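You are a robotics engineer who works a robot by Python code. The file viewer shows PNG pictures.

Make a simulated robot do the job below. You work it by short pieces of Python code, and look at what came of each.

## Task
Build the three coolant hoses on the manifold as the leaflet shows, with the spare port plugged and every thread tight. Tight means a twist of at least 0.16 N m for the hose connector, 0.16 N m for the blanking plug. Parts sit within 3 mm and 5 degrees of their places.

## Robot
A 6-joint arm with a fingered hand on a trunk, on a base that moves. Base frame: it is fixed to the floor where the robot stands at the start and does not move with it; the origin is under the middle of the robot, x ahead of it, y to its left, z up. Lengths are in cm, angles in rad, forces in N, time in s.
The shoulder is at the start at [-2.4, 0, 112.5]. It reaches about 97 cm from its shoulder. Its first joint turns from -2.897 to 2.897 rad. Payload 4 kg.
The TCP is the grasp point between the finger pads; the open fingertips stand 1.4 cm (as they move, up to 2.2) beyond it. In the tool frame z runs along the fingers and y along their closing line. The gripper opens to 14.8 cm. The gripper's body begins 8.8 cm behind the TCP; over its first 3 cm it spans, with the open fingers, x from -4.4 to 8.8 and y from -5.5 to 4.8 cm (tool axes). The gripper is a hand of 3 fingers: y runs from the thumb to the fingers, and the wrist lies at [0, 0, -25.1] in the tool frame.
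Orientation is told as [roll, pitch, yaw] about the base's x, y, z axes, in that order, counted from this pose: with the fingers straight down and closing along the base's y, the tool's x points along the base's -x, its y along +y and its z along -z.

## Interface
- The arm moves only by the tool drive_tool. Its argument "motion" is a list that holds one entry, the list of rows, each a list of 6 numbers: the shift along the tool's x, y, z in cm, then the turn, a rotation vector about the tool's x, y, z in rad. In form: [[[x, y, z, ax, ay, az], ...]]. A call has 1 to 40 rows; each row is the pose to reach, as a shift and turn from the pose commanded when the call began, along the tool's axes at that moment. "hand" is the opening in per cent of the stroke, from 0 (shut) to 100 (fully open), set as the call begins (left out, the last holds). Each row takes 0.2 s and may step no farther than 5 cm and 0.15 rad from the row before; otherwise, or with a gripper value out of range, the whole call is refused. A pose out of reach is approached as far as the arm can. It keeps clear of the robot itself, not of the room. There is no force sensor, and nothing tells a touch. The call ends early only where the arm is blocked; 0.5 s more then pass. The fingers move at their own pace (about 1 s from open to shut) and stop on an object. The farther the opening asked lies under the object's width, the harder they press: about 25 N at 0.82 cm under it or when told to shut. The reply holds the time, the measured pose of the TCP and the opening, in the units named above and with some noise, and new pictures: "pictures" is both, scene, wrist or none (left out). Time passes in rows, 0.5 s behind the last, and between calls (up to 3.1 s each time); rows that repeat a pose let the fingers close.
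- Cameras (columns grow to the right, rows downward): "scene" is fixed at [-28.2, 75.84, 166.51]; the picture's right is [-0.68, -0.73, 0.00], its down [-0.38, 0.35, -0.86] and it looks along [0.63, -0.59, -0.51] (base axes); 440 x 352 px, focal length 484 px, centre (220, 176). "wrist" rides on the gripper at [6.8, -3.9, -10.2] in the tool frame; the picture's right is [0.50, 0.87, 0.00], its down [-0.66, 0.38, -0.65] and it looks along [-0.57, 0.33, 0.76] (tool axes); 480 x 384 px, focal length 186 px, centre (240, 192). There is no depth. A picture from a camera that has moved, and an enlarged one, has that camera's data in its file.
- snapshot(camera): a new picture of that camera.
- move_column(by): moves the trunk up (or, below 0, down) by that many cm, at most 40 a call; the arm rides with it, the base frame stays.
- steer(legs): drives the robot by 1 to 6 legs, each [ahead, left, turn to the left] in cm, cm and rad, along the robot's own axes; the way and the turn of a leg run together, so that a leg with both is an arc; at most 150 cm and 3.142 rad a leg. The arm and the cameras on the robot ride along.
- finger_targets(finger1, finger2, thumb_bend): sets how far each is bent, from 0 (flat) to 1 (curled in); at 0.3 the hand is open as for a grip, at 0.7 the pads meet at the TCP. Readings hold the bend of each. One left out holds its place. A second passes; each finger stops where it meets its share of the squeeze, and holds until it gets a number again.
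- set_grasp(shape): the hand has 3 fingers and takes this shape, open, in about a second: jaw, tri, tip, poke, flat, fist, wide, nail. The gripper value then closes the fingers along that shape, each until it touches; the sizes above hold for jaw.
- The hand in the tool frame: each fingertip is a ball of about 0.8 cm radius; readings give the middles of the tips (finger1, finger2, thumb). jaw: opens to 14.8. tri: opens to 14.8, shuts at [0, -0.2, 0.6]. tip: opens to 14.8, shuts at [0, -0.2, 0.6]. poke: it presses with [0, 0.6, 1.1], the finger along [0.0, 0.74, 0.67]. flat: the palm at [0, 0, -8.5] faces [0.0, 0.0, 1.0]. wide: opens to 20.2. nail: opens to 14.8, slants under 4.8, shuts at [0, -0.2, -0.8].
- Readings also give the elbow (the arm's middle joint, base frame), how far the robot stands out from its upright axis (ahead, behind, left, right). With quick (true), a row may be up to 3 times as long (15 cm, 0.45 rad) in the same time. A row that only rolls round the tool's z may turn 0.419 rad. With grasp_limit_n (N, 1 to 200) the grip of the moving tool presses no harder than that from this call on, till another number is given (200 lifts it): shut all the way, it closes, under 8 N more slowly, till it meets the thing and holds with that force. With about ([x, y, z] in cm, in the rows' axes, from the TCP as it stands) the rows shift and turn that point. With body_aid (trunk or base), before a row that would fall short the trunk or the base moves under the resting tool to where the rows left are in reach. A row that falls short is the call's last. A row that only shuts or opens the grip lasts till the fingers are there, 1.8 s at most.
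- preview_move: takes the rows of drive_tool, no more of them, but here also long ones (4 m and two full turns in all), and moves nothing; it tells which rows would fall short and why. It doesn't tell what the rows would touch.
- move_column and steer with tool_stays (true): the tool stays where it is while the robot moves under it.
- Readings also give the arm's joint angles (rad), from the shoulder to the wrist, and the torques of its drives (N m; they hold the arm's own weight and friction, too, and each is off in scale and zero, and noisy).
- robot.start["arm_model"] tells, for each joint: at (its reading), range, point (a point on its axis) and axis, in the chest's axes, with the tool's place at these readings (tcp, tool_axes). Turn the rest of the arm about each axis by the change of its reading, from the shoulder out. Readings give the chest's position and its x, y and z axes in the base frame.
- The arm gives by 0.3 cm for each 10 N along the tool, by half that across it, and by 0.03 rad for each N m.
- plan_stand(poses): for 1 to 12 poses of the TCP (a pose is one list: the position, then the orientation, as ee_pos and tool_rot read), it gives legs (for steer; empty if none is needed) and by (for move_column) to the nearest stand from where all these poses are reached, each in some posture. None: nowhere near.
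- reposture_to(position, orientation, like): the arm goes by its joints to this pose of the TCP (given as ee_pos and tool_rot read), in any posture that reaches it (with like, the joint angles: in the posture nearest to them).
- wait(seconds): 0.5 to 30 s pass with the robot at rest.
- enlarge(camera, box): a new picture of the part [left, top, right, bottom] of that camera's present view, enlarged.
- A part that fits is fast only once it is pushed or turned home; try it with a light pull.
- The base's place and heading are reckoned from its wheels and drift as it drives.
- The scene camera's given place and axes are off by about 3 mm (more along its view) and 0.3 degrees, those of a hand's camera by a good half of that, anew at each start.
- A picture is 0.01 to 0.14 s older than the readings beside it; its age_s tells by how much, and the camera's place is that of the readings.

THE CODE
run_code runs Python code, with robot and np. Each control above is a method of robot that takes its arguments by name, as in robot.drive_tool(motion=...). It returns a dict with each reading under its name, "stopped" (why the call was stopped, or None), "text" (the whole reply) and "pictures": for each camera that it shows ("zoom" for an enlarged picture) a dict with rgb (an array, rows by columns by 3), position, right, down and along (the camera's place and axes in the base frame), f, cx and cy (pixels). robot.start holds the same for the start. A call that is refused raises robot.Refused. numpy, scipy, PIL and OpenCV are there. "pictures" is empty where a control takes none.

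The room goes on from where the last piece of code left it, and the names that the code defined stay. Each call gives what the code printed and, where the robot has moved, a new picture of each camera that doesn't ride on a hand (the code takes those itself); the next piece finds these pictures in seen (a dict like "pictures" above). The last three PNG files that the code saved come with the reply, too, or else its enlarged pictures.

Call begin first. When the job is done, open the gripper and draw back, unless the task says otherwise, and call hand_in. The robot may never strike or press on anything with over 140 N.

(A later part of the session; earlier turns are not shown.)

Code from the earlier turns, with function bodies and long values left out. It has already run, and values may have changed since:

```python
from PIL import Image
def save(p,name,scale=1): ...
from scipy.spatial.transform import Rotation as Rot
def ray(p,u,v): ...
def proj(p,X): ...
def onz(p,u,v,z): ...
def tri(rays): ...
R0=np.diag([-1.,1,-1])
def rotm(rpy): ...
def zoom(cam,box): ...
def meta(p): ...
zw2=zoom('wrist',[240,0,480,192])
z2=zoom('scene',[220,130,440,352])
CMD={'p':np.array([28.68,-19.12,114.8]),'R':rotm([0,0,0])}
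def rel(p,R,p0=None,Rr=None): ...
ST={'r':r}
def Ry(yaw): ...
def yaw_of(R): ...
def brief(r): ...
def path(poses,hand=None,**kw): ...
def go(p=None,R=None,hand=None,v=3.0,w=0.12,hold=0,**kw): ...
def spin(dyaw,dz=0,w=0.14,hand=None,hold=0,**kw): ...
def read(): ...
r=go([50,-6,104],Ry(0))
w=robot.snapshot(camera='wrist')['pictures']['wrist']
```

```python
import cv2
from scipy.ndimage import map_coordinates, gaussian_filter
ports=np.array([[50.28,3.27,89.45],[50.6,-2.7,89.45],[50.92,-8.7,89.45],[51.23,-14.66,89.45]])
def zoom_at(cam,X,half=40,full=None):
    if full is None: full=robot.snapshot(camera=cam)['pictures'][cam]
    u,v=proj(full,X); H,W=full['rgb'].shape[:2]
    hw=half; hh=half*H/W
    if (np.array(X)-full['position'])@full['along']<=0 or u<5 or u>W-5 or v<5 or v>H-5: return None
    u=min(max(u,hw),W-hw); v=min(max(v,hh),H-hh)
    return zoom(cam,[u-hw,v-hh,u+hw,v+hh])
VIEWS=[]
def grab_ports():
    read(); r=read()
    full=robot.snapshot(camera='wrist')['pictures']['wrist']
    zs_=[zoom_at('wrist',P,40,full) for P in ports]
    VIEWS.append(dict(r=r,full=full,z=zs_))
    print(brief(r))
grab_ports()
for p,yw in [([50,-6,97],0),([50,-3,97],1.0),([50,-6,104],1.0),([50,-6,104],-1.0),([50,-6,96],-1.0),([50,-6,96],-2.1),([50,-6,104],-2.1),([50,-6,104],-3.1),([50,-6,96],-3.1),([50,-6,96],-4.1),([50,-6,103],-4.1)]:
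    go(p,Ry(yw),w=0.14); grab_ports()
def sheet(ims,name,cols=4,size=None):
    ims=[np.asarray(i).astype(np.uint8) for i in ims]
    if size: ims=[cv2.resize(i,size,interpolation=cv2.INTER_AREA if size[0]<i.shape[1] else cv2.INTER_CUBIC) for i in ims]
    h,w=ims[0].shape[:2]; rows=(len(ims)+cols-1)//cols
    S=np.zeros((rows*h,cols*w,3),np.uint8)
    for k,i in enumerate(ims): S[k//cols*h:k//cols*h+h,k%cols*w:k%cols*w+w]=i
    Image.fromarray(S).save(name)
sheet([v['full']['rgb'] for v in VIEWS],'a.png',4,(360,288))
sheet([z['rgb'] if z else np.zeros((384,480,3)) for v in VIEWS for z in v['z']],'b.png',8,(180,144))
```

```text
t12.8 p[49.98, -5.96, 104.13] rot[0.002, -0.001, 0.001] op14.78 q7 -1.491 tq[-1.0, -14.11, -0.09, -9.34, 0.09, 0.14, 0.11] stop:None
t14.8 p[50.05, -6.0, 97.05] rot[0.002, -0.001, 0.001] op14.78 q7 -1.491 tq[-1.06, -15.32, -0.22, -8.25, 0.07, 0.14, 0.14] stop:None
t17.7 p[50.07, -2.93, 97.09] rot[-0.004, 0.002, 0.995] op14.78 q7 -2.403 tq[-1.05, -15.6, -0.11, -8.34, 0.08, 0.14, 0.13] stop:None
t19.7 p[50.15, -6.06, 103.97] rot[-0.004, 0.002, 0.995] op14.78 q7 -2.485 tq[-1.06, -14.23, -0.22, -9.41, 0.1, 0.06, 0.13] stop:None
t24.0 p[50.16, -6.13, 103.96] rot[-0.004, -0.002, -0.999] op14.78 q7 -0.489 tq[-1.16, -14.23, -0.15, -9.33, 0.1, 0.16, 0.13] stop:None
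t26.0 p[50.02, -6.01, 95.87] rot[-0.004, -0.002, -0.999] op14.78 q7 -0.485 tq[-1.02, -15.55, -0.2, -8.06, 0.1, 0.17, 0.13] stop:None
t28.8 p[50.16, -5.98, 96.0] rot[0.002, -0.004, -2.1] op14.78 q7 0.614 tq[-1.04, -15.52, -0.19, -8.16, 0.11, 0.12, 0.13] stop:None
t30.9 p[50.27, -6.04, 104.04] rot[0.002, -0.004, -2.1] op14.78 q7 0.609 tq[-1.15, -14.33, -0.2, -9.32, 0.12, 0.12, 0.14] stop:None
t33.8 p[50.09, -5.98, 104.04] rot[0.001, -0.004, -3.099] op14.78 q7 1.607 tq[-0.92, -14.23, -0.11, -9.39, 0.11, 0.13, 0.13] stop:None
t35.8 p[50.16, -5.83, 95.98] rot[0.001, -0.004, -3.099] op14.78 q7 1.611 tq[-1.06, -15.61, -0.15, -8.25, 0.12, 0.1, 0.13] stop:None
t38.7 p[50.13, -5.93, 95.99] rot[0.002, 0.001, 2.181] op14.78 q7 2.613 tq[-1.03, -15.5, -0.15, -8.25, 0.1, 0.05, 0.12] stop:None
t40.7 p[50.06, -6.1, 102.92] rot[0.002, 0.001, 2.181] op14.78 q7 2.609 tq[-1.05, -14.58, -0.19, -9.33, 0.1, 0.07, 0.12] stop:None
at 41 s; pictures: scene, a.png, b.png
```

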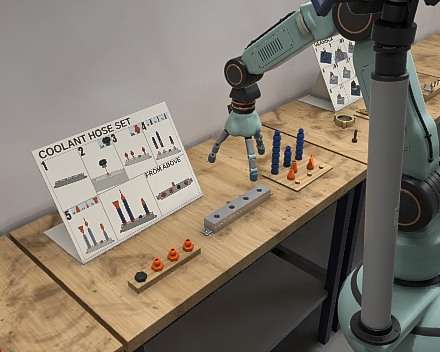

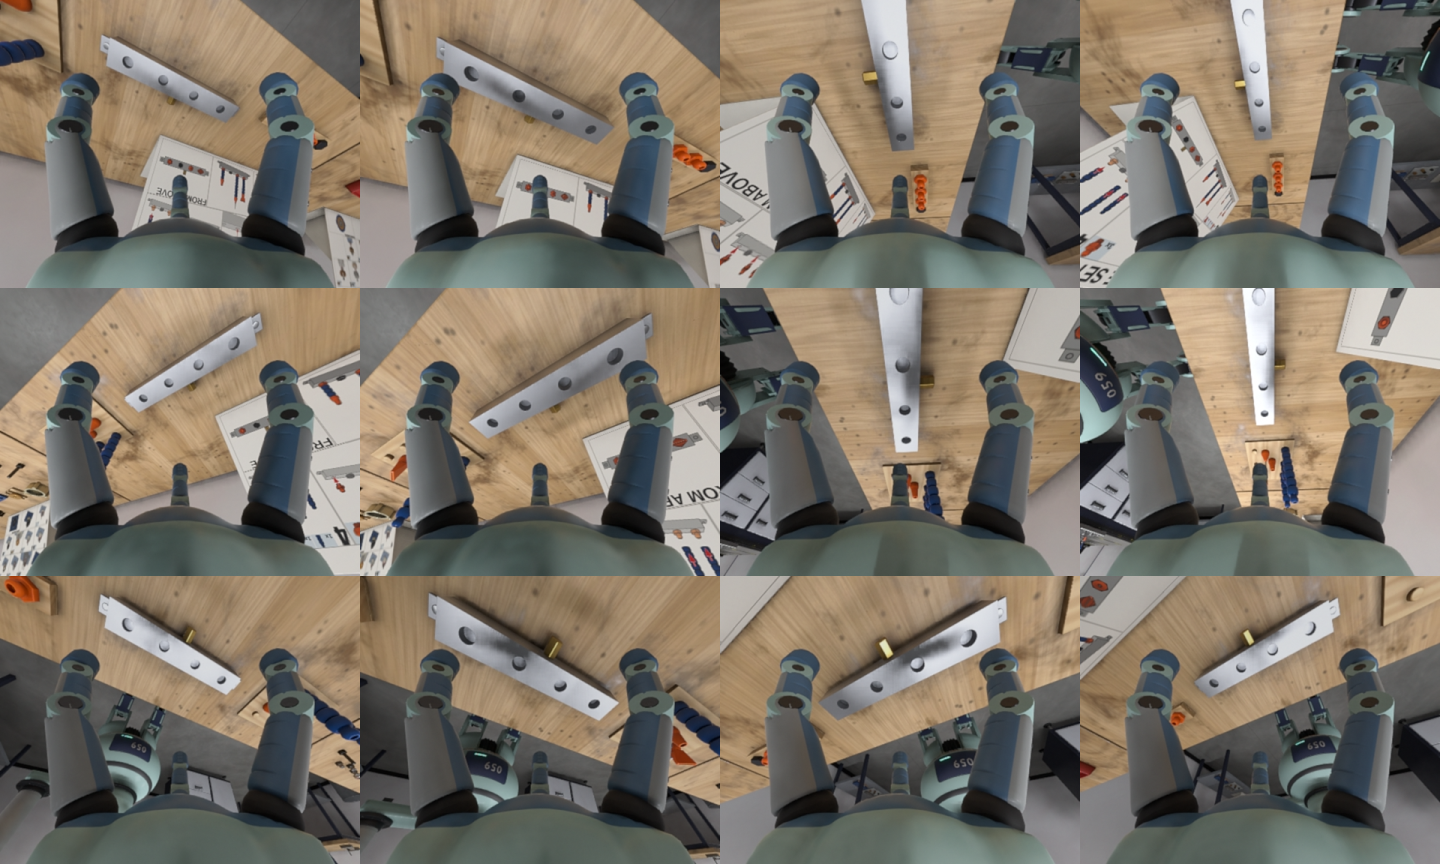

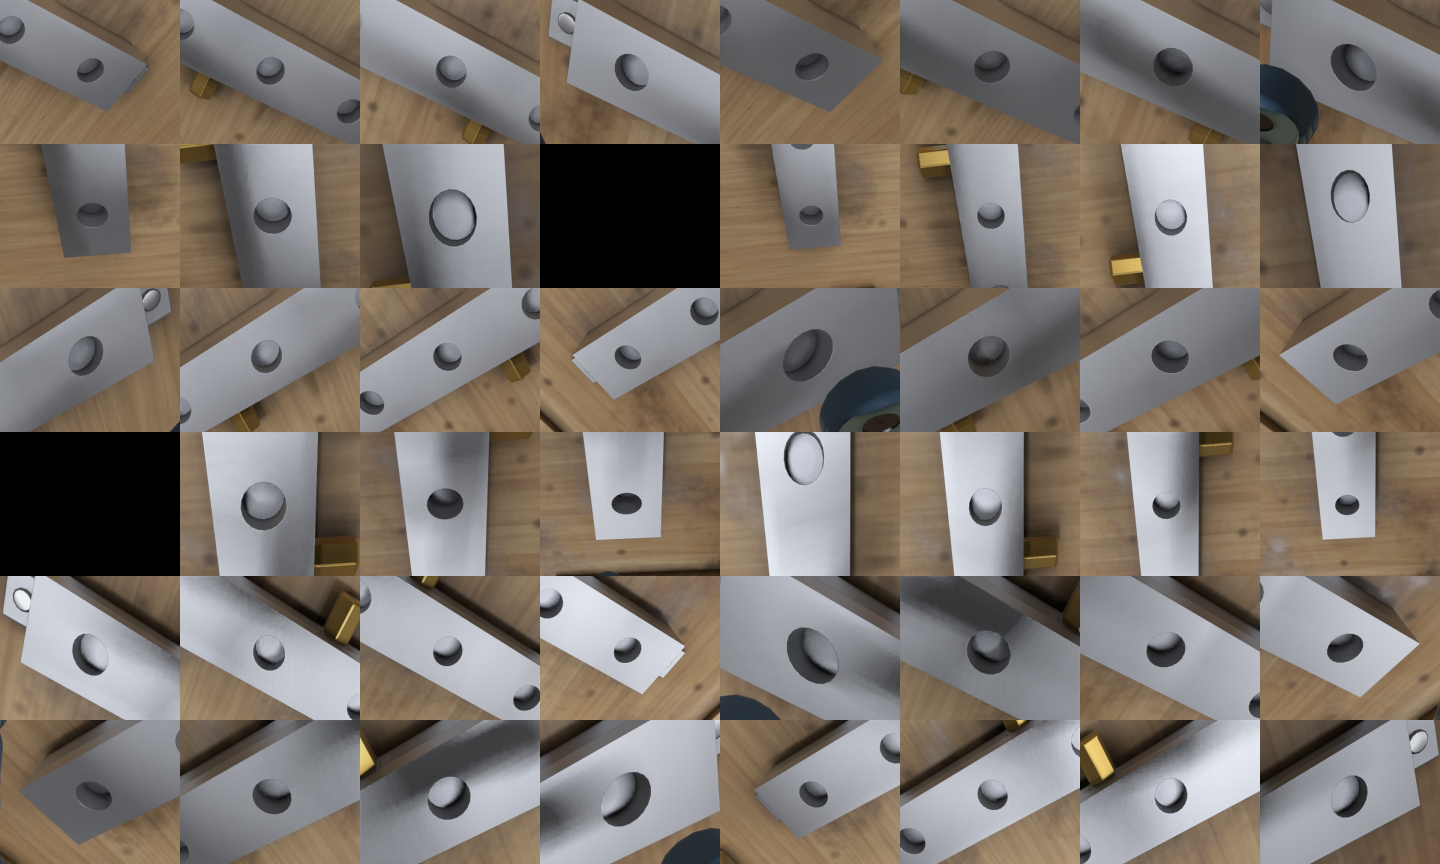

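```python
from scipy.optimize import least_squares, minimize
def rectify(p,c,half=1.6,n=320,z=None):
    z=c[2] if z is None else z
    g=np.linspace(-half,half,n)
    X=np.stack([c[0]-g[:,None]+0*g[None,:], c[1]-g[None,:]+0*g[:,None], np.full((n,n),z)],-1)  # rows: -x, cols: -y
    uv=proj(p,X.reshape(-1,3)).reshape(n,n,2)-0.5
    return cv2.remap(np.asarray(p['rgb']).astype(np.uint8),uv[...,0].astype(np.float32),uv[...,1].astype(np.float32),cv2.INTER_CUBIC)
def fit_circle(p,c,rad,search=0.5,rr=(0.9,1.1)):
    half=rad+search+0.3; n=int(half*2/0.01)
    im=rectify(p,c,half,n); s=2*half/(n-1)
    g=gaussian_filter(np.log(im.astype(float).mean(2)+15),1.5)
    gy,gx=np.gradient(g)
    th=np.linspace(0,2*np.pi,120,endpoint=False);cs,sn=np.cos(th),np.sin(th)
    def sc(a):
        x=a[0]+a[2]*cs;y=a[1]+a[2]*sn
        d=map_coordinates(gx,[y,x],order=1)*cs+map_coordinates(gy,[y,x],order=1)*sn
        return -np.mean(np.sqrt(np.abs(d)+1e-4))
    m=(n-1)/2; best=[]
    for R_ in np.arange(rr[0]*rad,rr[1]*rad+1e-6,0.02)/s:
        o=np.arange(-search,search,0.02)/s
        XX=(m+o[None,:,None]+R_*cs).round().astype(int)+0*o[:,None,None].astype(int); YY=(m+o[:,None,None]+R_*sn).round().astype(int)+0*XX
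        S_=np.sqrt(np.abs(gx[YY,XX]*cs+gy[YY,XX]*sn)+1e-4).mean(2)
        i,j=np.unravel_index(S_.argmax(),S_.shape); best.append((S_.max(),m+o[j],m+o[i],R_))
    b=max(best); a=minimize(sc,b[1:],method='Nelder-Mead',options=dict(initial_simplex=np.array(b[1:])+np.vstack([np.zeros(3),np.eye(3)]),xatol=.05)).x
    vis=im.copy(); 
    for t in th[::4]: cv2.circle(vis,(int(round(a[0]+a[2]*np.cos(t))),int(round(a[1]+a[2]*np.sin(t)))),1,(255,0,0),-1)
    return np.array([c[0]-(a[1]-m)*s,c[1]-(a[0]-m)*s,c[2]]),a[2]*s,vis
OBS=[];vs=[]
for k,v in enumerate(VIEWS):
    for j,z in enumerate(v['z']):
        if z is None: continue
        C,rad,vis=fit_circle(z,ports[j],0.83,0.6,(0.93,1.07)); vs.append(vis)
        OBS.append((k,j,z,C)); print(k,j,C-ports[j],round(rad,3))
sheet(vs,'a.png',8,(170,170))
```

```text
0 0 [-0.083 -0.042  0.   ] 0.847
0 1 [-0.064 -0.005  0.   ] 0.852
0 2 [-0.043  0.068  0.   ] 0.854
0 3 [-0.007  0.094  0.   ] 0.853
1 0 [-0.275 -0.138  0.   ] 0.838
1 1 [-0.261 -0.064  0.   ] 0.844
1 2 [-0.245  0.04   0.   ] 0.845
1 3 [-0.218  0.101  0.   ] 0.846
2 0 [-0.133 -0.023  0.   ] 0.843
2 1 [-0.113  0.01   0.   ] 0.854
2 2 [-0.094  0.092  0.   ] 0.853
3 0 [-0.085 -0.035  0.   ] 0.843
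3 1 [-0.058  0.005  0.   ] 0.851
3 2 [-0.032  0.086  0.   ] 0.854
3 3 [-0.001  0.136  0.   ] 0.854
4 0 [-0.257 -0.155  0.   ] 0.853
4 1 [-0.241 -0.105  0.   ] 0.853
4 2 [-0.22  -0.036  0.   ] 0.85
4 3 [-0.189 -0.021  0.   ] 0.846
5 0 [-0.167 -0.06   0.   ] 0.847
5 1 [-0.141 -0.     0.   ] 0.848
5 2 [-0.114  0.079  0.   ] 0.847
5 3 [-0.075  0.105  0.   ] 0.844
6 1 [-0.241 -0.095  0.   ] 0.853
6 2 [-0.223 -0.023  0.   ] 0.847
6 3 [-0.19  -0.001  0.   ] 0.839
7 0 [-0.251 -0.205  0.   ] 0.856
7 1 [-0.238 -0.178  0.   ] 0.845
7 2 [-0.216 -0.096  0.   ] 0.853
7 3 [-0.19  -0.093  0.   ] 0.841
8 0 [-0.275 -0.119  0.   ] 0.86
8 1 [-0.251 -0.078  0.   ] 0.858
8 2 [-0.232 -0.006  0.   ] 0.855
8 3 [-0.203  0.017  0.   ] 0.846
9 0 [-0.218 -0.146  0.   ] 0.852
9 1 [-0.203 -0.046  0.   ] 0.844
9 2 [-0.183  0.081  0.   ] 0.836
9 3 [-0.148  0.181  0.   ] 0.835
10 0 [-0.276 -0.003  0.   ] 0.843
10 1 [-0.247  0.037  0.   ] 0.853
10 2 [-0.232  0.128  0.   ] 0.848
10 3 [-0.202  0.173  0.   ] 0.846
11 0 [-0.24  -0.082  0.   ] 0.849
11 1 [-0.219 -0.051  0.   ] 0.855
11 2 [-0.199  0.035  0.   ] 0.856
11 3 [-0.178  0.084  0.   ] 0.855
at 41 s; pictures: a.png
```

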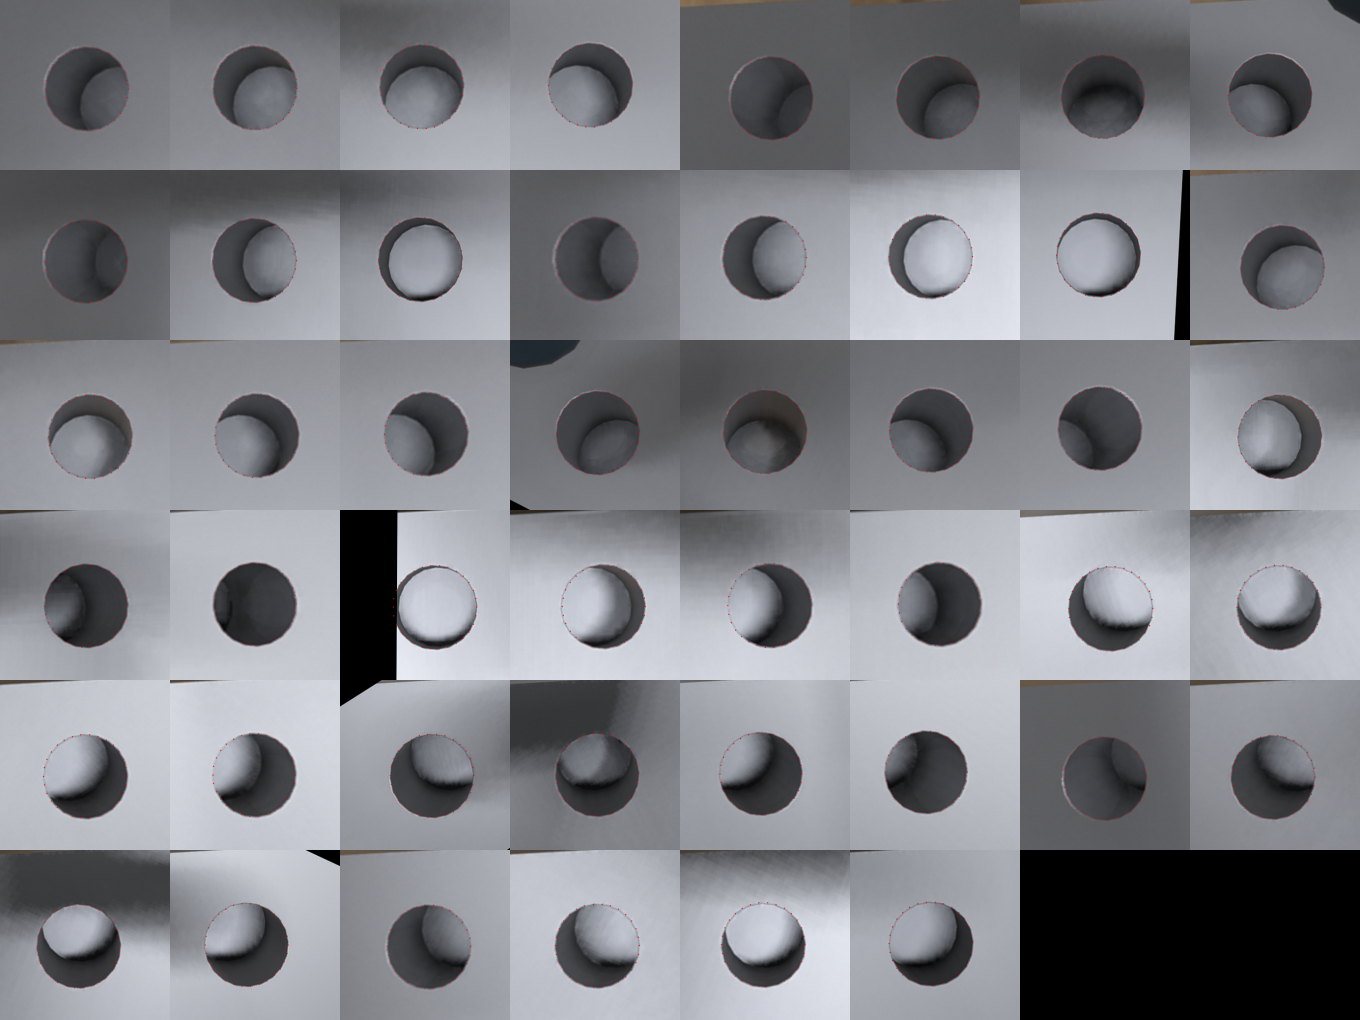

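```python
def corr(p,x):
    """apply camera-frame correction x=(dt3,drot3)"""
    A=np.array([p['right'],p['down'],p['along']]).T
    U,_,Vt=np.linalg.svd(A);A=U@Vt
    q=dict(p); q['position']=np.array(p['position'])+A@x[:3]
    B=A@Rot.from_rotvec(x[3:6]).as_matrix(); q['right'],q['down'],q['along']=B.T
    return q
UV=[(k,j,z,proj(z,C)) for k,j,z,C in OBS]
def res(x,pr=True):
    P=x[6:18].reshape(4,3);o=[]
    for k,j,z,uv in UV:
        q=corr(z,x[:6]); o+=list((onz(q,*uv,P[j,2])-P[j])[:2])
    if pr: o+=list(x[:3]/0.2*0.03)+list(x[3:6]/0.003*0.03)
    return np.array(o)
s=least_squares(res,np.r_[np.zeros(6),ports.ravel()]); print(s.x[:6]*[1,1,1,1e3,1e3,1e3],s.x[6:].reshape(4,3))
e=res(s.x,False).reshape(-1,2); print(e.std(0))
for k in range(len(VIEWS)):
    m=np.array([u[0]==k for u in UV]); print(k,e[m].mean(0),e[m].std(0),VIEWS[k]['r']['ee_pos'],VIEWS[k]['r']['tool_rot'],VIEWS[k]['r']['chest position'],VIEWS[k]['r']['elbow'])
    v=VIEWS[k]; R=rotm(v['r']['tool_rot']); print('    ',R.T@(v['full']['position']-v['r']['ee_pos']),R.T@v['full']['along'],R.T@v['full']['right'])
```

```text
[-0.012 -0.008 -0.076  2.919 -0.224  5.668] [[ 50.119   3.251  89.297]
 [ 50.428  -2.723  89.292]
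 [ 50.741  -8.693  89.29 ]
 [ 51.049 -14.667  89.289]]
[0.056 0.046]
0 [0.049 0.04 ] [0.006 0.007] [49.98, -5.96, 104.13] [0.002, -0.001, 0.001] [1.63, -9.05, 112.94] [20.46, -8.18, 146.91]
     [  6.774  -3.823 -10.124] [-0.566  0.324  0.758] [0.497 0.868 0.001]
1 [-0.1   -0.001] [0.001 0.012] [50.05, -6.0, 97.05] [0.002, -0.001, 0.001] [1.63, -9.05, 112.94] [23.9, -8.15, 145.09]
     [  6.894  -3.803 -10.115] [-0.566  0.323  0.758] [0.496 0.868 0.001]
2 [0.045 0.008] [0.005 0.009] [50.07, -2.93, 97.09] [-0.004, 0.002, 0.995] [1.63, -9.05, 112.94] [23.88, -6.87, 144.73]
     [  6.761  -3.928 -10.201] [-0.565  0.329  0.756] [ 0.5    0.866 -0.003]
3 [ 0.091 -0.014] [0.012 0.015] [50.15, -6.06, 103.97] [-0.004, 0.002, 0.995] [1.63, -9.04, 112.94] [20.1, -8.16, 146.73]
     [  6.696  -3.862 -10.211] [-0.565  0.327  0.757] [ 0.501  0.866 -0.   ]
4 [-0.09   0.006] [0.003 0.003] [50.16, -6.13, 103.96] [-0.004, -0.002, -0.999] [1.63, -9.05, 112.94] [20.1, -8.16, 146.73]
     [  7.003  -3.988 -10.258] [-0.567  0.325  0.757] [0.498 0.867 0.   ]
5 [0.046 0.072] [0.004 0.013] [50.02, -6.01, 95.87] [-0.004, -0.002, -0.999] [1.63, -9.05, 112.94] [24.5, -7.92, 144.47]
     [  6.861  -3.806 -10.379] [-0.567  0.326  0.757] [0.499 0.867 0.   ]
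6 [-0.032 -0.041] [0.006 0.014] [50.16, -5.98, 96.0] [0.002, -0.004, -2.1] [1.63, -9.04, 112.94] [24.63, -8.07, 144.45]
     [  6.688  -4.042 -10.285] [-0.566  0.328  0.757] [ 0.5    0.866 -0.002]
7 [-0.005 -0.059] [0.004 0.01 ] [50.27, -6.04, 104.04] [0.002, -0.004, -2.1] [1.63, -9.04, 112.94] [19.96, -8.03, 146.52]
     [  6.592  -4.009 -10.254] [-0.565  0.327  0.757] [ 0.5    0.866 -0.001]
8 [ 0.018 -0.038] [0.004 0.009] [50.09, -5.98, 104.04] [0.001, -0.004, -3.099] [1.63, -9.05, 112.94] [20.48, -8.13, 146.56]
     [  6.67   -3.868 -10.251] [-0.566  0.326  0.757] [ 0.499  0.867 -0.   ]
9 [0.013 0.021] [0.004 0.038] [50.16, -5.83, 95.98] [0.001, -0.004, -3.099] [1.63, -9.05, 112.94] [24.5, -8.12, 144.38]
     [  6.598  -3.811 -10.19 ] [-0.566  0.326  0.757] [0.499 0.866 0.   ]
10 [-0.046  0.061] [0.005 0.009] [50.13, -5.93, 95.99] [0.002, 0.001, 2.181] [1.63, -9.05, 112.94] [24.33, -7.88, 144.69]
     [  6.584  -3.778 -10.371] [-0.565  0.327  0.757] [ 0.5    0.866 -0.   ]
11 [ 0.014 -0.062] [0.005 0.01 ] [50.06, -6.1, 102.92] [0.002, 0.001, 2.181] [1.63, -9.05, 112.94] [20.5, -8.24, 146.71]
     [  6.698  -3.82  -10.301] [-0.567  0.326  0.756] [0.499 0.866 0.001]
at 41 s; pictures: none, as the robot has not moved
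```

```python
def orth(A):
    U,_,Vt=np.linalg.svd(A);return U@Vt
A0=orth(np.array([[0.4988,0.8668,0],[-0.6566,0.3781,-0.6526],[-0.5659,0.3253,0.7576]]).T); C0=np.array([6.8,-3.9,-10.2])
def campose(p,r,x,useR='tool'):
    R=rotm(r['tool_rot']) if useR=='tool' else orth(np.array([p['right'],p['down'],p['along']]).T)@A0.T
    q=dict(p); q['position']=np.array(r['ee_pos'])+R@(C0+x[:3]); B=R@A0@Rot.from_rotvec(x[3:6]).as_matrix(); q['right'],q['down'],q['along']=B.T
    return q
for useR in ('tool','cam'):
    def res(x,pr=True):
        P=x[6:18].reshape(4,3);o=[]
        for k,j,z,uv in UV:
            q=campose(z,VIEWS[k]['r'],x[:6],useR); o+=list((onz(q,*uv,P[j,2])-P[j])[:2])
        if pr: o+=list(x[:3]/0.2*0.03)+list(x[3:6]/0.003*0.03)
        return np.array(o)
    s=least_squares(res,np.r_[np.zeros(6),ports.ravel()]); print(s.x[:6]*[1,1,1,1e3,1e3,1e3],s.x[6:].reshape(4,3))
    e=res(s.x,False).reshape(-1,2); print(useR,e.std(0))
    for k in range(len(VIEWS)):
        m=np.array([u[0]==k for u in UV]); print(k,e[m].mean(0),e[m].std(0))
```

```text
[ 0.076  0.021 -0.157  3.777  0.546 -3.501] [[ 50.149   3.359  89.051]
 [ 50.519  -2.698  89.051]
 [ 50.885  -8.746  89.048]
 [ 51.255 -14.797  89.047]]
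tool [0.032 0.065]
0 [0.013 0.053] [0.02  0.022]
1 [0.022 0.072] [0.025 0.052]
2 [-0.033  0.055] [0.006 0.023]
3 [-0.01  -0.035] [0.013 0.021]
4 [ 0.016 -0.124] [0.002 0.014]
5 [-0.072 -0.007] [0.001 0.016]
6 [ 0.014 -0.053] [0.01  0.007]
7 [0.022 0.046] [0.014 0.015]
8 [-0.029  0.019] [0.002 0.013]
9 [0.011 0.061] [0.006 0.01 ]
10 [ 0.013 -0.008] [0.017 0.012]
11 [ 0.028 -0.079] [0.016 0.035]
[ 0.067  0.001 -0.135  4.297  1.729 -4.379] [[ 50.131   3.355  89.027]
 [ 50.512  -2.698  89.017]
 [ 50.889  -8.75   89.006]
 [ 51.271 -14.811  88.998]]
cam [0.032 0.062]
0 [0.002 0.038] [0.008 0.019]
1 [0.017 0.052] [0.009 0.049]
2 [-0.049  0.066] [0.001 0.024]
3 [-0.011 -0.036] [0.002 0.027]
4 [ 0.018 -0.123] [0.006 0.013]
5 [-0.07 -0.01] [0.004 0.014]
6 [ 0.027 -0.063] [0.003 0.013]
7 [0.044 0.047] [0.01  0.013]
8 [-0.021  0.021] [0.004 0.013]
9 [0.009 0.067] [0.003 0.01 ]
10 [ 0.016 -0.003] [0.012 0.016]
11 [ 0.012 -0.055] [0.015 0.038]
at 41 s; pictures: none, as the robot has not moved
```

```python
AM=robot.start['arm_model']
def fk(r,q=None):
    q=np.array(r['joint angles'] if q is None else q); Rm=np.eye(3); t=np.zeros(3); axes=[];pts=[]
    for i in range(7):
        a=np.array(AM['axis'][i],float); pt=np.array(AM['point'][i],float)
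        axes.append(Rm@a); pts.append(Rm@pt+t)
        if np.linalg.norm(a)==0: continue
        Ri=Rot.from_rotvec(a/np.linalg.norm(a)*(q[i]-AM['at'][i])).as_matrix()
        t=Rm@(pt-Ri@pt)+t; Rm=Rm@Ri
    Cx=np.array(r['chest axes']).T; cp=np.array(r['chest position'])
    p=Cx@(Rm@np.array(AM['tcp'])+t)+cp; R=Cx@Rm@np.array(AM['tool_axes']).T
    axes=np.array(axes)@Cx.T; pts=np.array(pts)@Cx.T+cp
    return p,R,axes,pts
cmds=[([50,-6,104],0),([50,-6,97],0),([50,-3,97],1.0),([50,-6,104],1.0),([50,-6,104],-1.0),([50,-6,96],-1.0),([50,-6,96],-2.1),([50,-6,104],-2.1),([50,-6,104],-3.1),([50,-6,96],-3.1),([50,-6,96],-4.1),([50,-6,103],-4.1)]
def portsm(m): 
    d=np.array([np.sin(m[3]),-np.cos(m[3]),0]); return np.array([m[:3]+d*6*(j-1.5) for j in range(4)])
def srcpose(k,src):
    v=VIEWS[k];r=v['r'];f=v['full']
    Rc=orth(np.array([f['right'],f['down'],f['along']]).T)@A0.T
    if src=='ee': return np.array(r['ee_pos']),rotm(r['tool_rot'])
    if src=='cam': return f['position']-Rc@C0,Rc
    if src=='cmd': return np.array(cmds[k][0],float),Ry(cmds[k][1])
    if src=='fk': return fk(r)[:2]
    if src=='avg': return (np.array(r['ee_pos'])+f['position']-Rc@C0)/2,Rc
def setcam(p,pos,R,x):
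    q=dict(p); q['position']=pos+R@(C0+x[:3]); B=orth(R)@A0@Rot.from_rotvec(x[3:6]).as_matrix(); q['right'],q['down'],q['along']=B.T
    return q
for src in ('ee','cam','cmd','fk','avg'):
    PS=[srcpose(k,src) for k in range(12)]
    def res(x,pr=True):
        P=portsm(x[6:10]);o=[]
        for k,j,z,uv in UV:
            q=setcam(z,*PS[k],x[:6]); o+=list((onz(q,*uv,P[j,2])-P[j])[:2])
        if pr: o+=list(x[:3]/0.2*0.05)+list(x[3:6]/0.003*0.05)
        return np.array(o)
    s=least_squares(res,np.r_[np.zeros(6),50.6,-5.7,89.2,0.05]); e=res(s.x,False).reshape(-1,2)
    print(src,s.x[:6]*[1,1,1,1e3,1e3,1e3],s.x[6:],e.std(0))
for k in range(12):
    print(k,*[srcpose(k,s_)[0]-cmds[k][0] for s_ in ('ee','cam','fk')],'|',*[1e3*Rot.from_matrix(orth(srcpose(k,s_)[1])@Ry(cmds[k][1]).T).as_rotvec().round(4) for s_ in ('ee','cam','fk')])
```

```text
ee [-0.013  0.076 -0.052  5.145 -0.261 -1.909] [50.697 -5.721 89.132  0.059] [0.036 0.065]
cam [ 0.079 -0.064 -0.02   1.92   0.958  3.174] [50.586 -5.706 89.206  0.055] [0.057 0.046]
cmd [ 0.046 -0.054  0.    -0.276  2.143  1.165] [50.596 -5.7   89.152  0.057] [0.065 0.067]
fk [-0.006 -0.011 -0.034  2.126  1.475  1.229] [50.696 -5.782 89.153  0.056] [0.041 0.028]
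avg [ 0.028  0.    -0.033  3.784  0.655  0.487] [50.64  -5.715 89.165  0.057] [0.025 0.041]
0 [-0.02  0.04  0.13] [0.011 0.098 0.051] [ 0.01  -0.034 -0.031] | [ 2. -1.  1.] [ 1.4 -0.7 -0.9] [ 0.1 -0.4 -2.7]
1 [0.05 0.   0.05] [-0.037  0.064 -0.044] [ 0.062 -0.007 -0.099] | [ 2. -1.  1.] [ 0.8 -0.5 -2. ] [-0.   0.5 -0.6]
2 [0.07 0.07 0.09] [0.07  0.11  0.106] [ 0.107 -0.047  0.031] | [-3.8 -2.3 -5. ] [-1.8  1.  -3.5] [-3.8 -1.2 -6.4]
3 [ 0.15 -0.06 -0.03] [ 0.154  0.053 -0.016] [ 0.22  -0.11  -0.049] | [-3.8 -2.3 -5. ] [-3.5 -2.  -2.7] [-3.9 -0.8 -5.8]
4 [ 0.16 -0.13 -0.04] [-0.019 -0.017  0.025] [ 0.146 -0.036 -0.048] | [-3.8  2.3  1. ] [-4.2  1.5 -0. ] [-3.9  2.2  0.2]
5 [ 0.02 -0.01 -0.13] [0.079 0.089 0.058] [ 0.045 -0.033 -0.069] | [-3.8  2.3  1. ] [-4.4  1.1  1.2] [-3.3  4.3 -1.7]
6 [0.16 0.02 0.  ] [ 0.012 -0.023  0.099] [ 0.138 -0.053 -0.023] | [-4.5  0.3  0. ] [-6.3 -1.6  1.5] [-4.3  0.2  0.8]
7 [ 0.27 -0.04  0.04] [ 0.094 -0.173  0.102] [ 0.192 -0.12   0.042] | [-4.5  0.3  0. ] [-5.4 -1.3  0.9] [-3.9 -0.8  0.2]
8 [0.09 0.02 0.04] [-0.038 -0.026  0.094] [ 0.127 -0.075  0.011] | [-1.2  4.   1. ] [-1.8  4.   1.2] [-1.9  4.4  0.4]
9 [ 0.16  0.17 -0.02] [-0.044  0.063 -0.021] [0.179 0.021 0.034] | [-1.2  4.   1. ] [-1.7  4.8  1.6] [-1.2  2.4  0. ]
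10 [ 0.13  0.07 -0.01] [-0.108  0.164  0.167] [0.084 0.    0.068] | [-2.   1.1 -2.2] [-2.   1.9 -0.2] [-1.7  1.4 -1.2]
11 [ 0.06 -0.1  -0.08] [-0.087 -0.053  0.04 ] [ 0.149 -0.102  0.078] | [-2.   1.1 -2.2] [-0.6  3.1 -1.5] [-1.3 -1.6 -2.3]
at 41 s; pictures: none, as the robot has not moved
```

```python
def fuse(r,f=None):
    pf,Rf=fk(r)[:2]; ps_=[pf,pf,np.array(r['ee_pos'])]; Rs=[orth(Rf),rotm(r['tool_rot'])]
    if f is not None:
        Rc=orth(np.array([f['right'],f['down'],f['along']]).T)@A0.T; ps_.append(f['position']-Rc@C0); Rs.append(Rc)
    return np.mean(ps_,0),orth(np.mean(Rs,0))
PS=[fuse(v['r'],v['full']) for v in VIEWS]
s=least_squares(res,np.r_[np.zeros(6),50.6,-5.7,89.2,0.05]); e=res(s.x,False).reshape(-1,2)
print(s.x[:6]*[1,1,1,1e3,1e3,1e3],s.x[6:],e.std(0)); XC=s.x[:6].copy(); MAN=s.x[6:].copy(); ports=portsm(MAN); print(ports)
go([48,-6,104],CMD['R']); spin(2.5)
r=robot.set_grasp(shape='tri'); print(r['text'])
ims=[];ims2=[]
for h in (50,30,20,10,0):
    r=go(hand=h,hold=4); print(h,r['opening'],r['bend'],r['fingertips'])
    ims.append(robot.snapshot(camera='wrist')['pictures']['wrist']['rgb']); ims2.append(zoom_at('scene',CMD['p']+[0,0,5],40)['rgb'])
sheet(ims,'a.png',3);sheet(ims2,'b.png',3)
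```

```text
[ 0.015 -0.003 -0.028  2.844  0.895  0.919] [50.668 -5.747 89.154  0.056] [0.029 0.025]
[[ 50.16    3.238  89.154]
 [ 50.499  -2.752  89.154]
 [ 50.838  -8.743  89.154]
 [ 51.176 -14.733  89.154]]
time_s: 46.2
ee_pos: [48.04, -5.94, 104.0]
tool_rot: [-0.002, -0.001, -1.602]
opening: 14.78
shape: tri
bend: [0.3, 0.3, 0.3]
fingertips: [[7.07, 4.05, 0.66], [-7.08, 4.12, 0.6], [-0.01, -8.23, 0.6]]
joint angles: [-0.077, 0.15, 0.0, 1.953, -0.014, 0.906, 0.115]
joint torques: [-0.82, -13.13, -0.09, -9.19, 0.12, 0.14, 0.14]
elbow: [18.71, -8.25, 147.19]
trunk travel left (down, up): [-27.5, 4.2]
robot x, y, heading: [7.17, -9.11, -0.004]
stands out: [46.5, 27.8, 35.6, 26.0]
chest position: [1.63, -9.05, 112.94]
chest axes: [[0.9912, -0.0024, -0.1322], [0.0024, 1.0, 0.0], [0.1322, -0.0003, 0.9912]]
50 7.31 [0.5, 0.5, 0.5] [[3.79, 2.15, 0.65], [-3.81, 2.15, 0.64], [-0.01, -4.52, 0.57]]
30 4.45 [0.58, 0.58, 0.58] [[2.6, 1.48, 0.56], [-2.59, 1.56, 0.63], [0.03, -2.97, 0.53]]
20 2.95 [0.62, 0.62, 0.62] [[2.0, 1.03, 0.6], [-2.0, 1.08, 0.66], [-0.01, -2.28, 0.56]]
10 1.43 [0.66, 0.66, 0.66] [[1.41, 0.68, 0.59], [-1.38, 0.82, 0.61], [0.02, -1.57, 0.63]]
0 0.0 [0.71, 0.71, 0.7] [[0.44, 0.33, 0.59], [-0.52, 0.27, 0.62], [0.0, -0.64, 0.61]]
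at 56 s; pictures: scene, a.png, b.png
```

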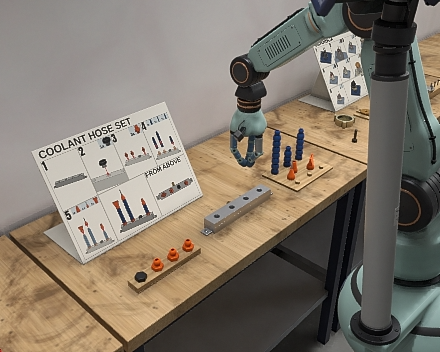

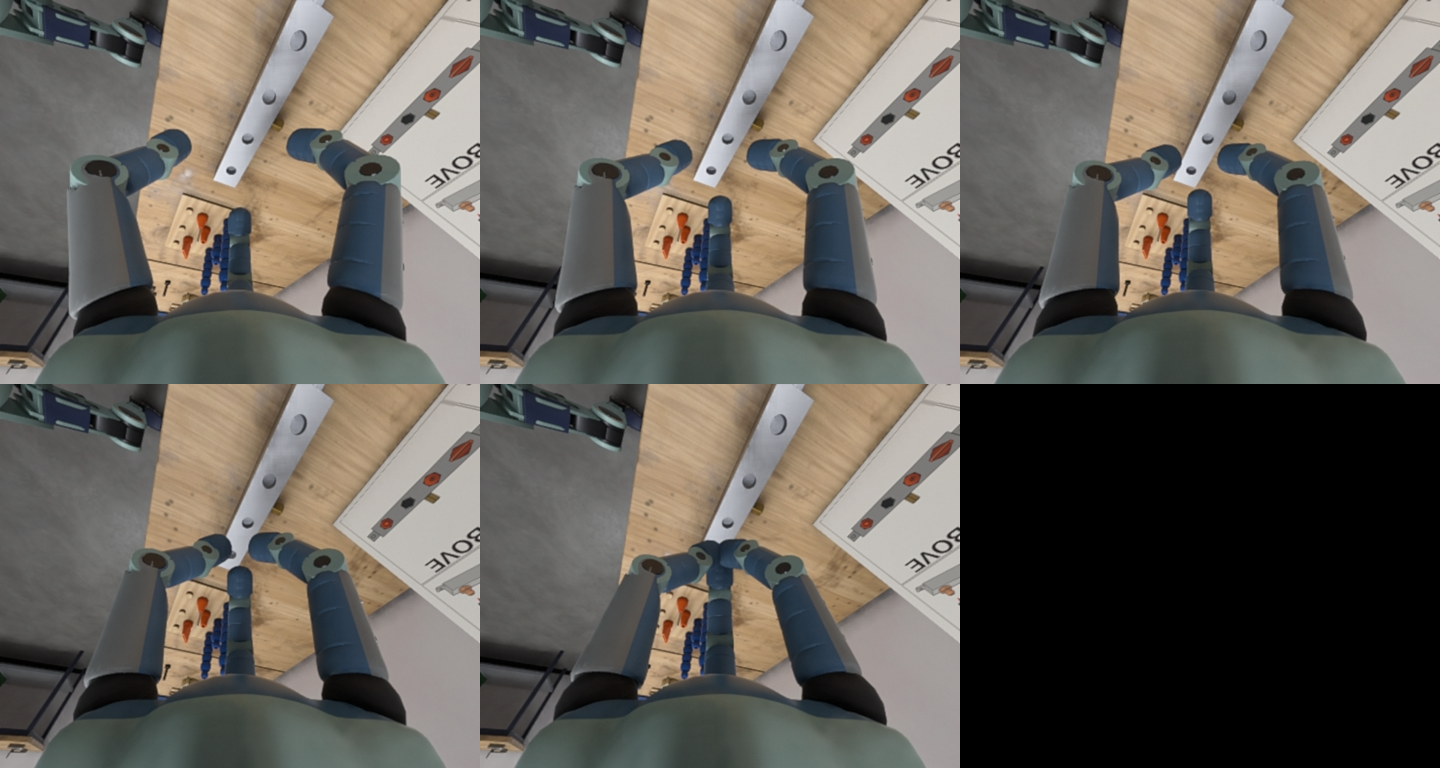

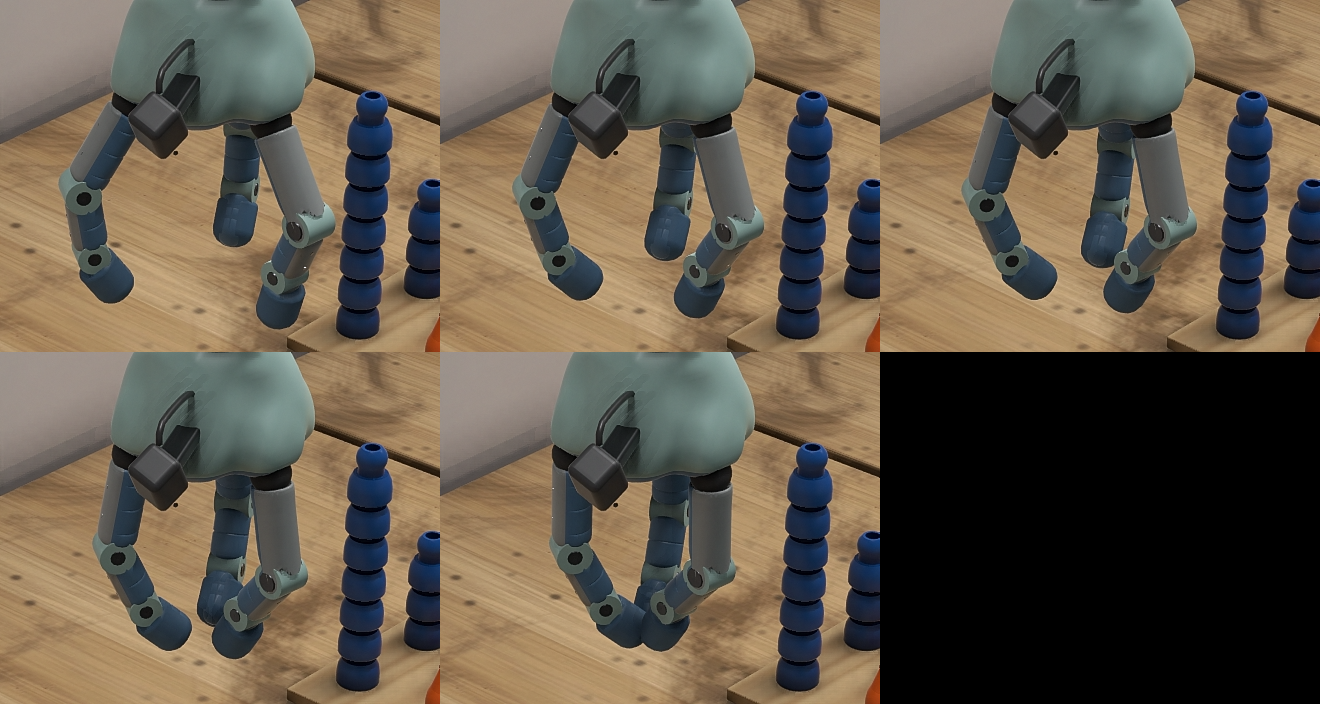

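```python
def look(targets=(),half=40,settle=1):
    for i in range(settle): r=read()
    r=ST['r']
    full=robot.snapshot(camera='wrist')['pictures']['wrist']
    pos,R=fuse(r,full)
    zs_=[]
    for P in targets:
        z=zoom_at('wrist',P,half,full); zs_.append(None if z is None else setcam(z,pos,R,XC))
    return dict(r=r,pos=pos,R=R,full=setcam(full,pos,R,XC),z=zs_)
def rgb(z): return z['rgb'] if z else np.zeros((384,480,3),np.uint8)
go([47,-6,104],hand=60)
fit=np.array([[46.3,31.4,89],[46.9,26.2,89],[47.2,21.1,89],[47.4,16.1,89]])
FV=[]
for p,yw in [([47,24,100],-1.0),([47,24,100],0.0),([47,24,100],-3.0)]:
    go(p,Ry(yw),hand=100); FV.append(look(fit)); print(brief(ST['r']))
sheet([v['full']['rgb'] for v in FV],'a.png',3)
sheet([rgb(z) for v in FV for z in v['z']],'b.png',4,(400,320))
```

```text
t59.6 p[47.01, 24.09, 100.0] rot[-0.001, -0.008, -1.008] op14.66 q7 0.182 tq[-2.33, -18.72, -0.13, -9.17, 0.13, 0.09, 0.12] stop:None
t62.3 p[47.09, 24.0, 99.95] rot[0.0, -0.002, -0.003] op14.66 q7 -0.826 tq[-2.47, -18.24, -0.17, -9.46, 0.09, 0.13, 0.19] stop:None
t68.1 p[47.19, 23.97, 100.04] rot[0.0, -0.004, -2.998] op14.66 q7 2.164 tq[-2.44, -18.55, -0.15, -9.55, 0.1, 0.06, 0.08] stop:None
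at 68 s; pictures: scene, a.png, b.png
```

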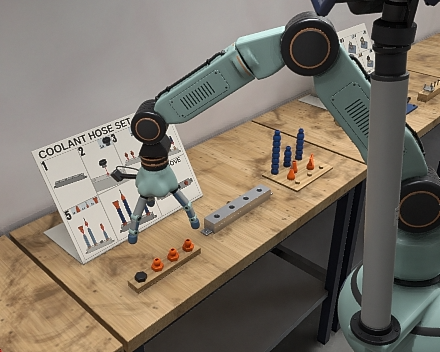

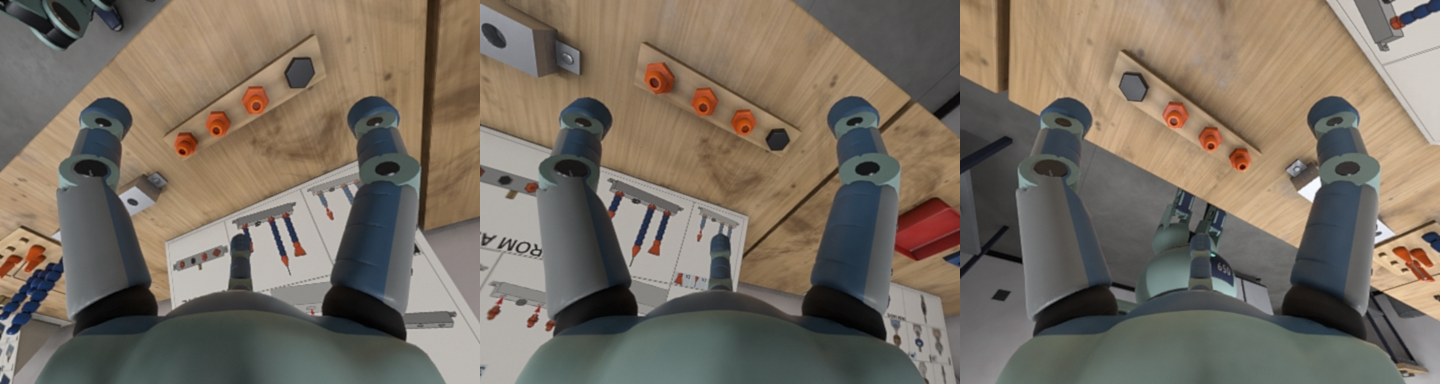

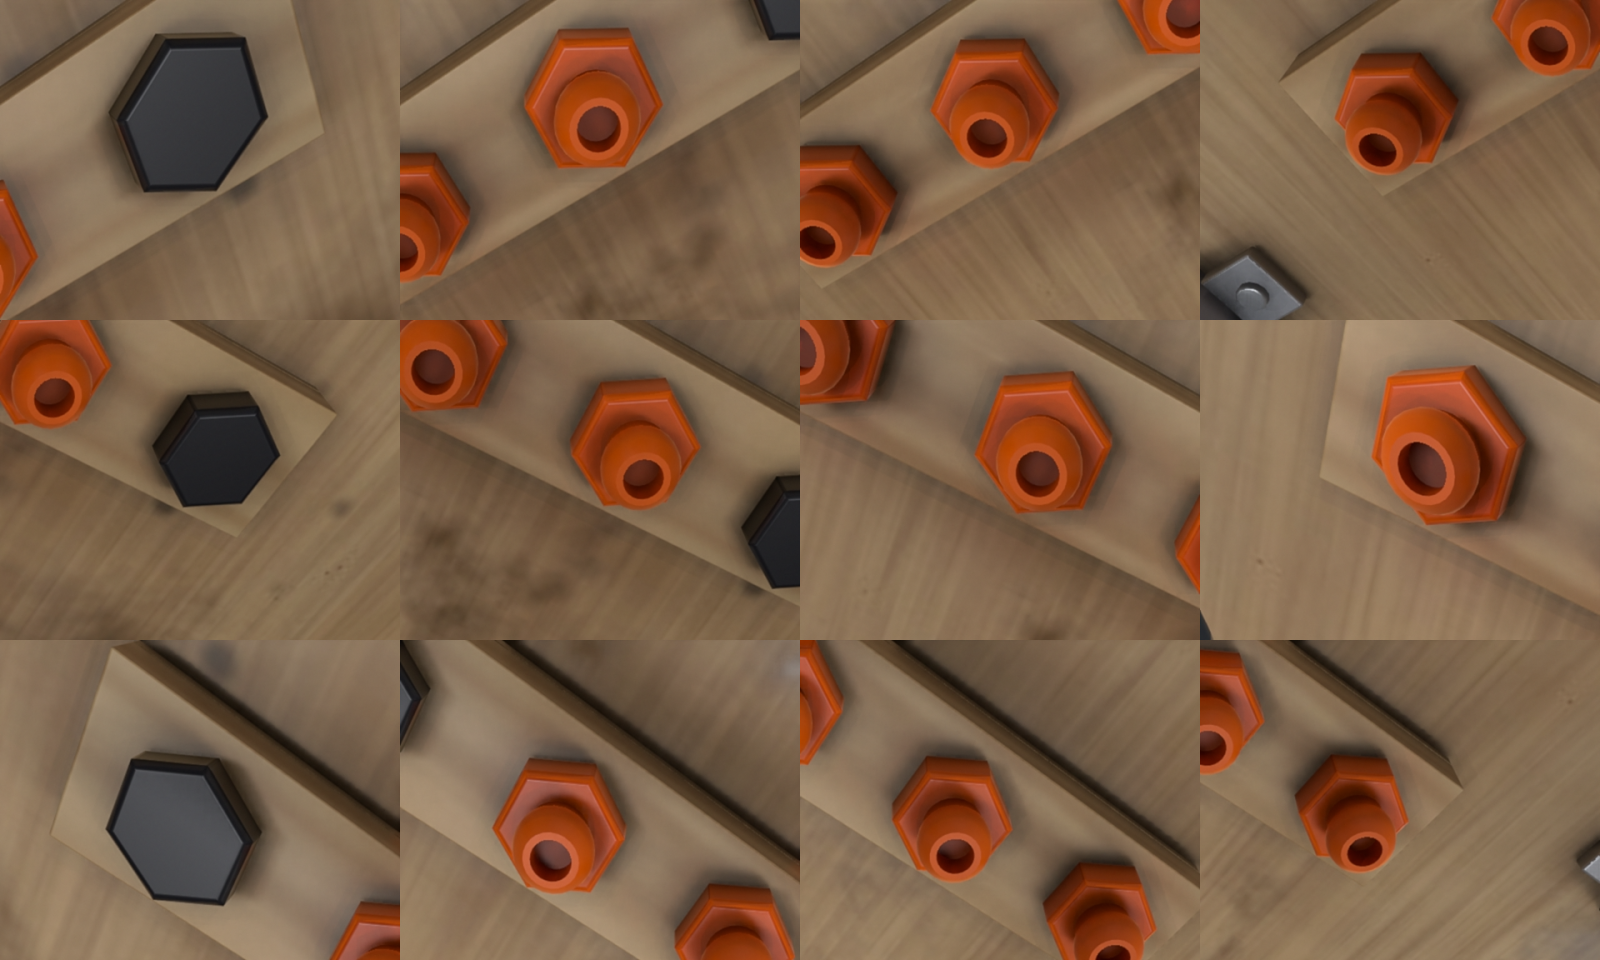

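```python
def T(obs,s=1.2): return tri([ray(z,u*s,v*s) for z,(u,v) in obs])
B=[[(198,126),(186,137),(177,149)],[(243,158),(237,151),(223,148)],[(150,218),(155,215),(164,210)]]
for j in range(3): print(T([(FV[k]['z'][j+1],B[k][j]) for k in range(3)]))
print('plug top',T([(FV[0]['z'][0],(192,117)),(FV[1]['z'][0],(220,138)),(FV[2]['z'][0],(177,194))]))
print('rack corner',T([(FV[0]['z'][0],(323,133)),(FV[1]['z'][0],(236,216)),(FV[2]['z'][0],(113,8))]))
print('rack corner',T([(FV[1]['z'][0],(335,93)),(FV[2]['z'][0],(50,193))]))
ims=[]
for k in range(3):
    ims.append(rectify(FV[k]['z'][0],[46.5,31.2,88.7],2.5,500))
for k in range(3):
    ims.append(rectify(FV[k]['z'][1],[46.8,26.2,88.7],2.5,500))
sheet(ims,'a.png',3)
z=zoom('scene',[125,228,205,292]); save(z,'b.png',2.5); ZS_FIT=z
```

```text
(array([45.875, 26.536, 90.185]), [0.029, 0.019, 0.024])
(array([46.153, 21.506, 90.217]), [0.021, 0.011, 0.03])
(array([46.446, 16.531, 90.248]), [0.019, 0.024, 0.033])
plug top (array([45.585, 31.548, 88.579]), [0.008, 0.011, 0.008])
rack corner (array([47.426, 34.088, 87.459]), [0.027, 0.016, 0.012])
rack corner (array([43.481, 33.875, 87.421]), [0.022, 0.022])
at 68 s; pictures: a.png, b.png
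```

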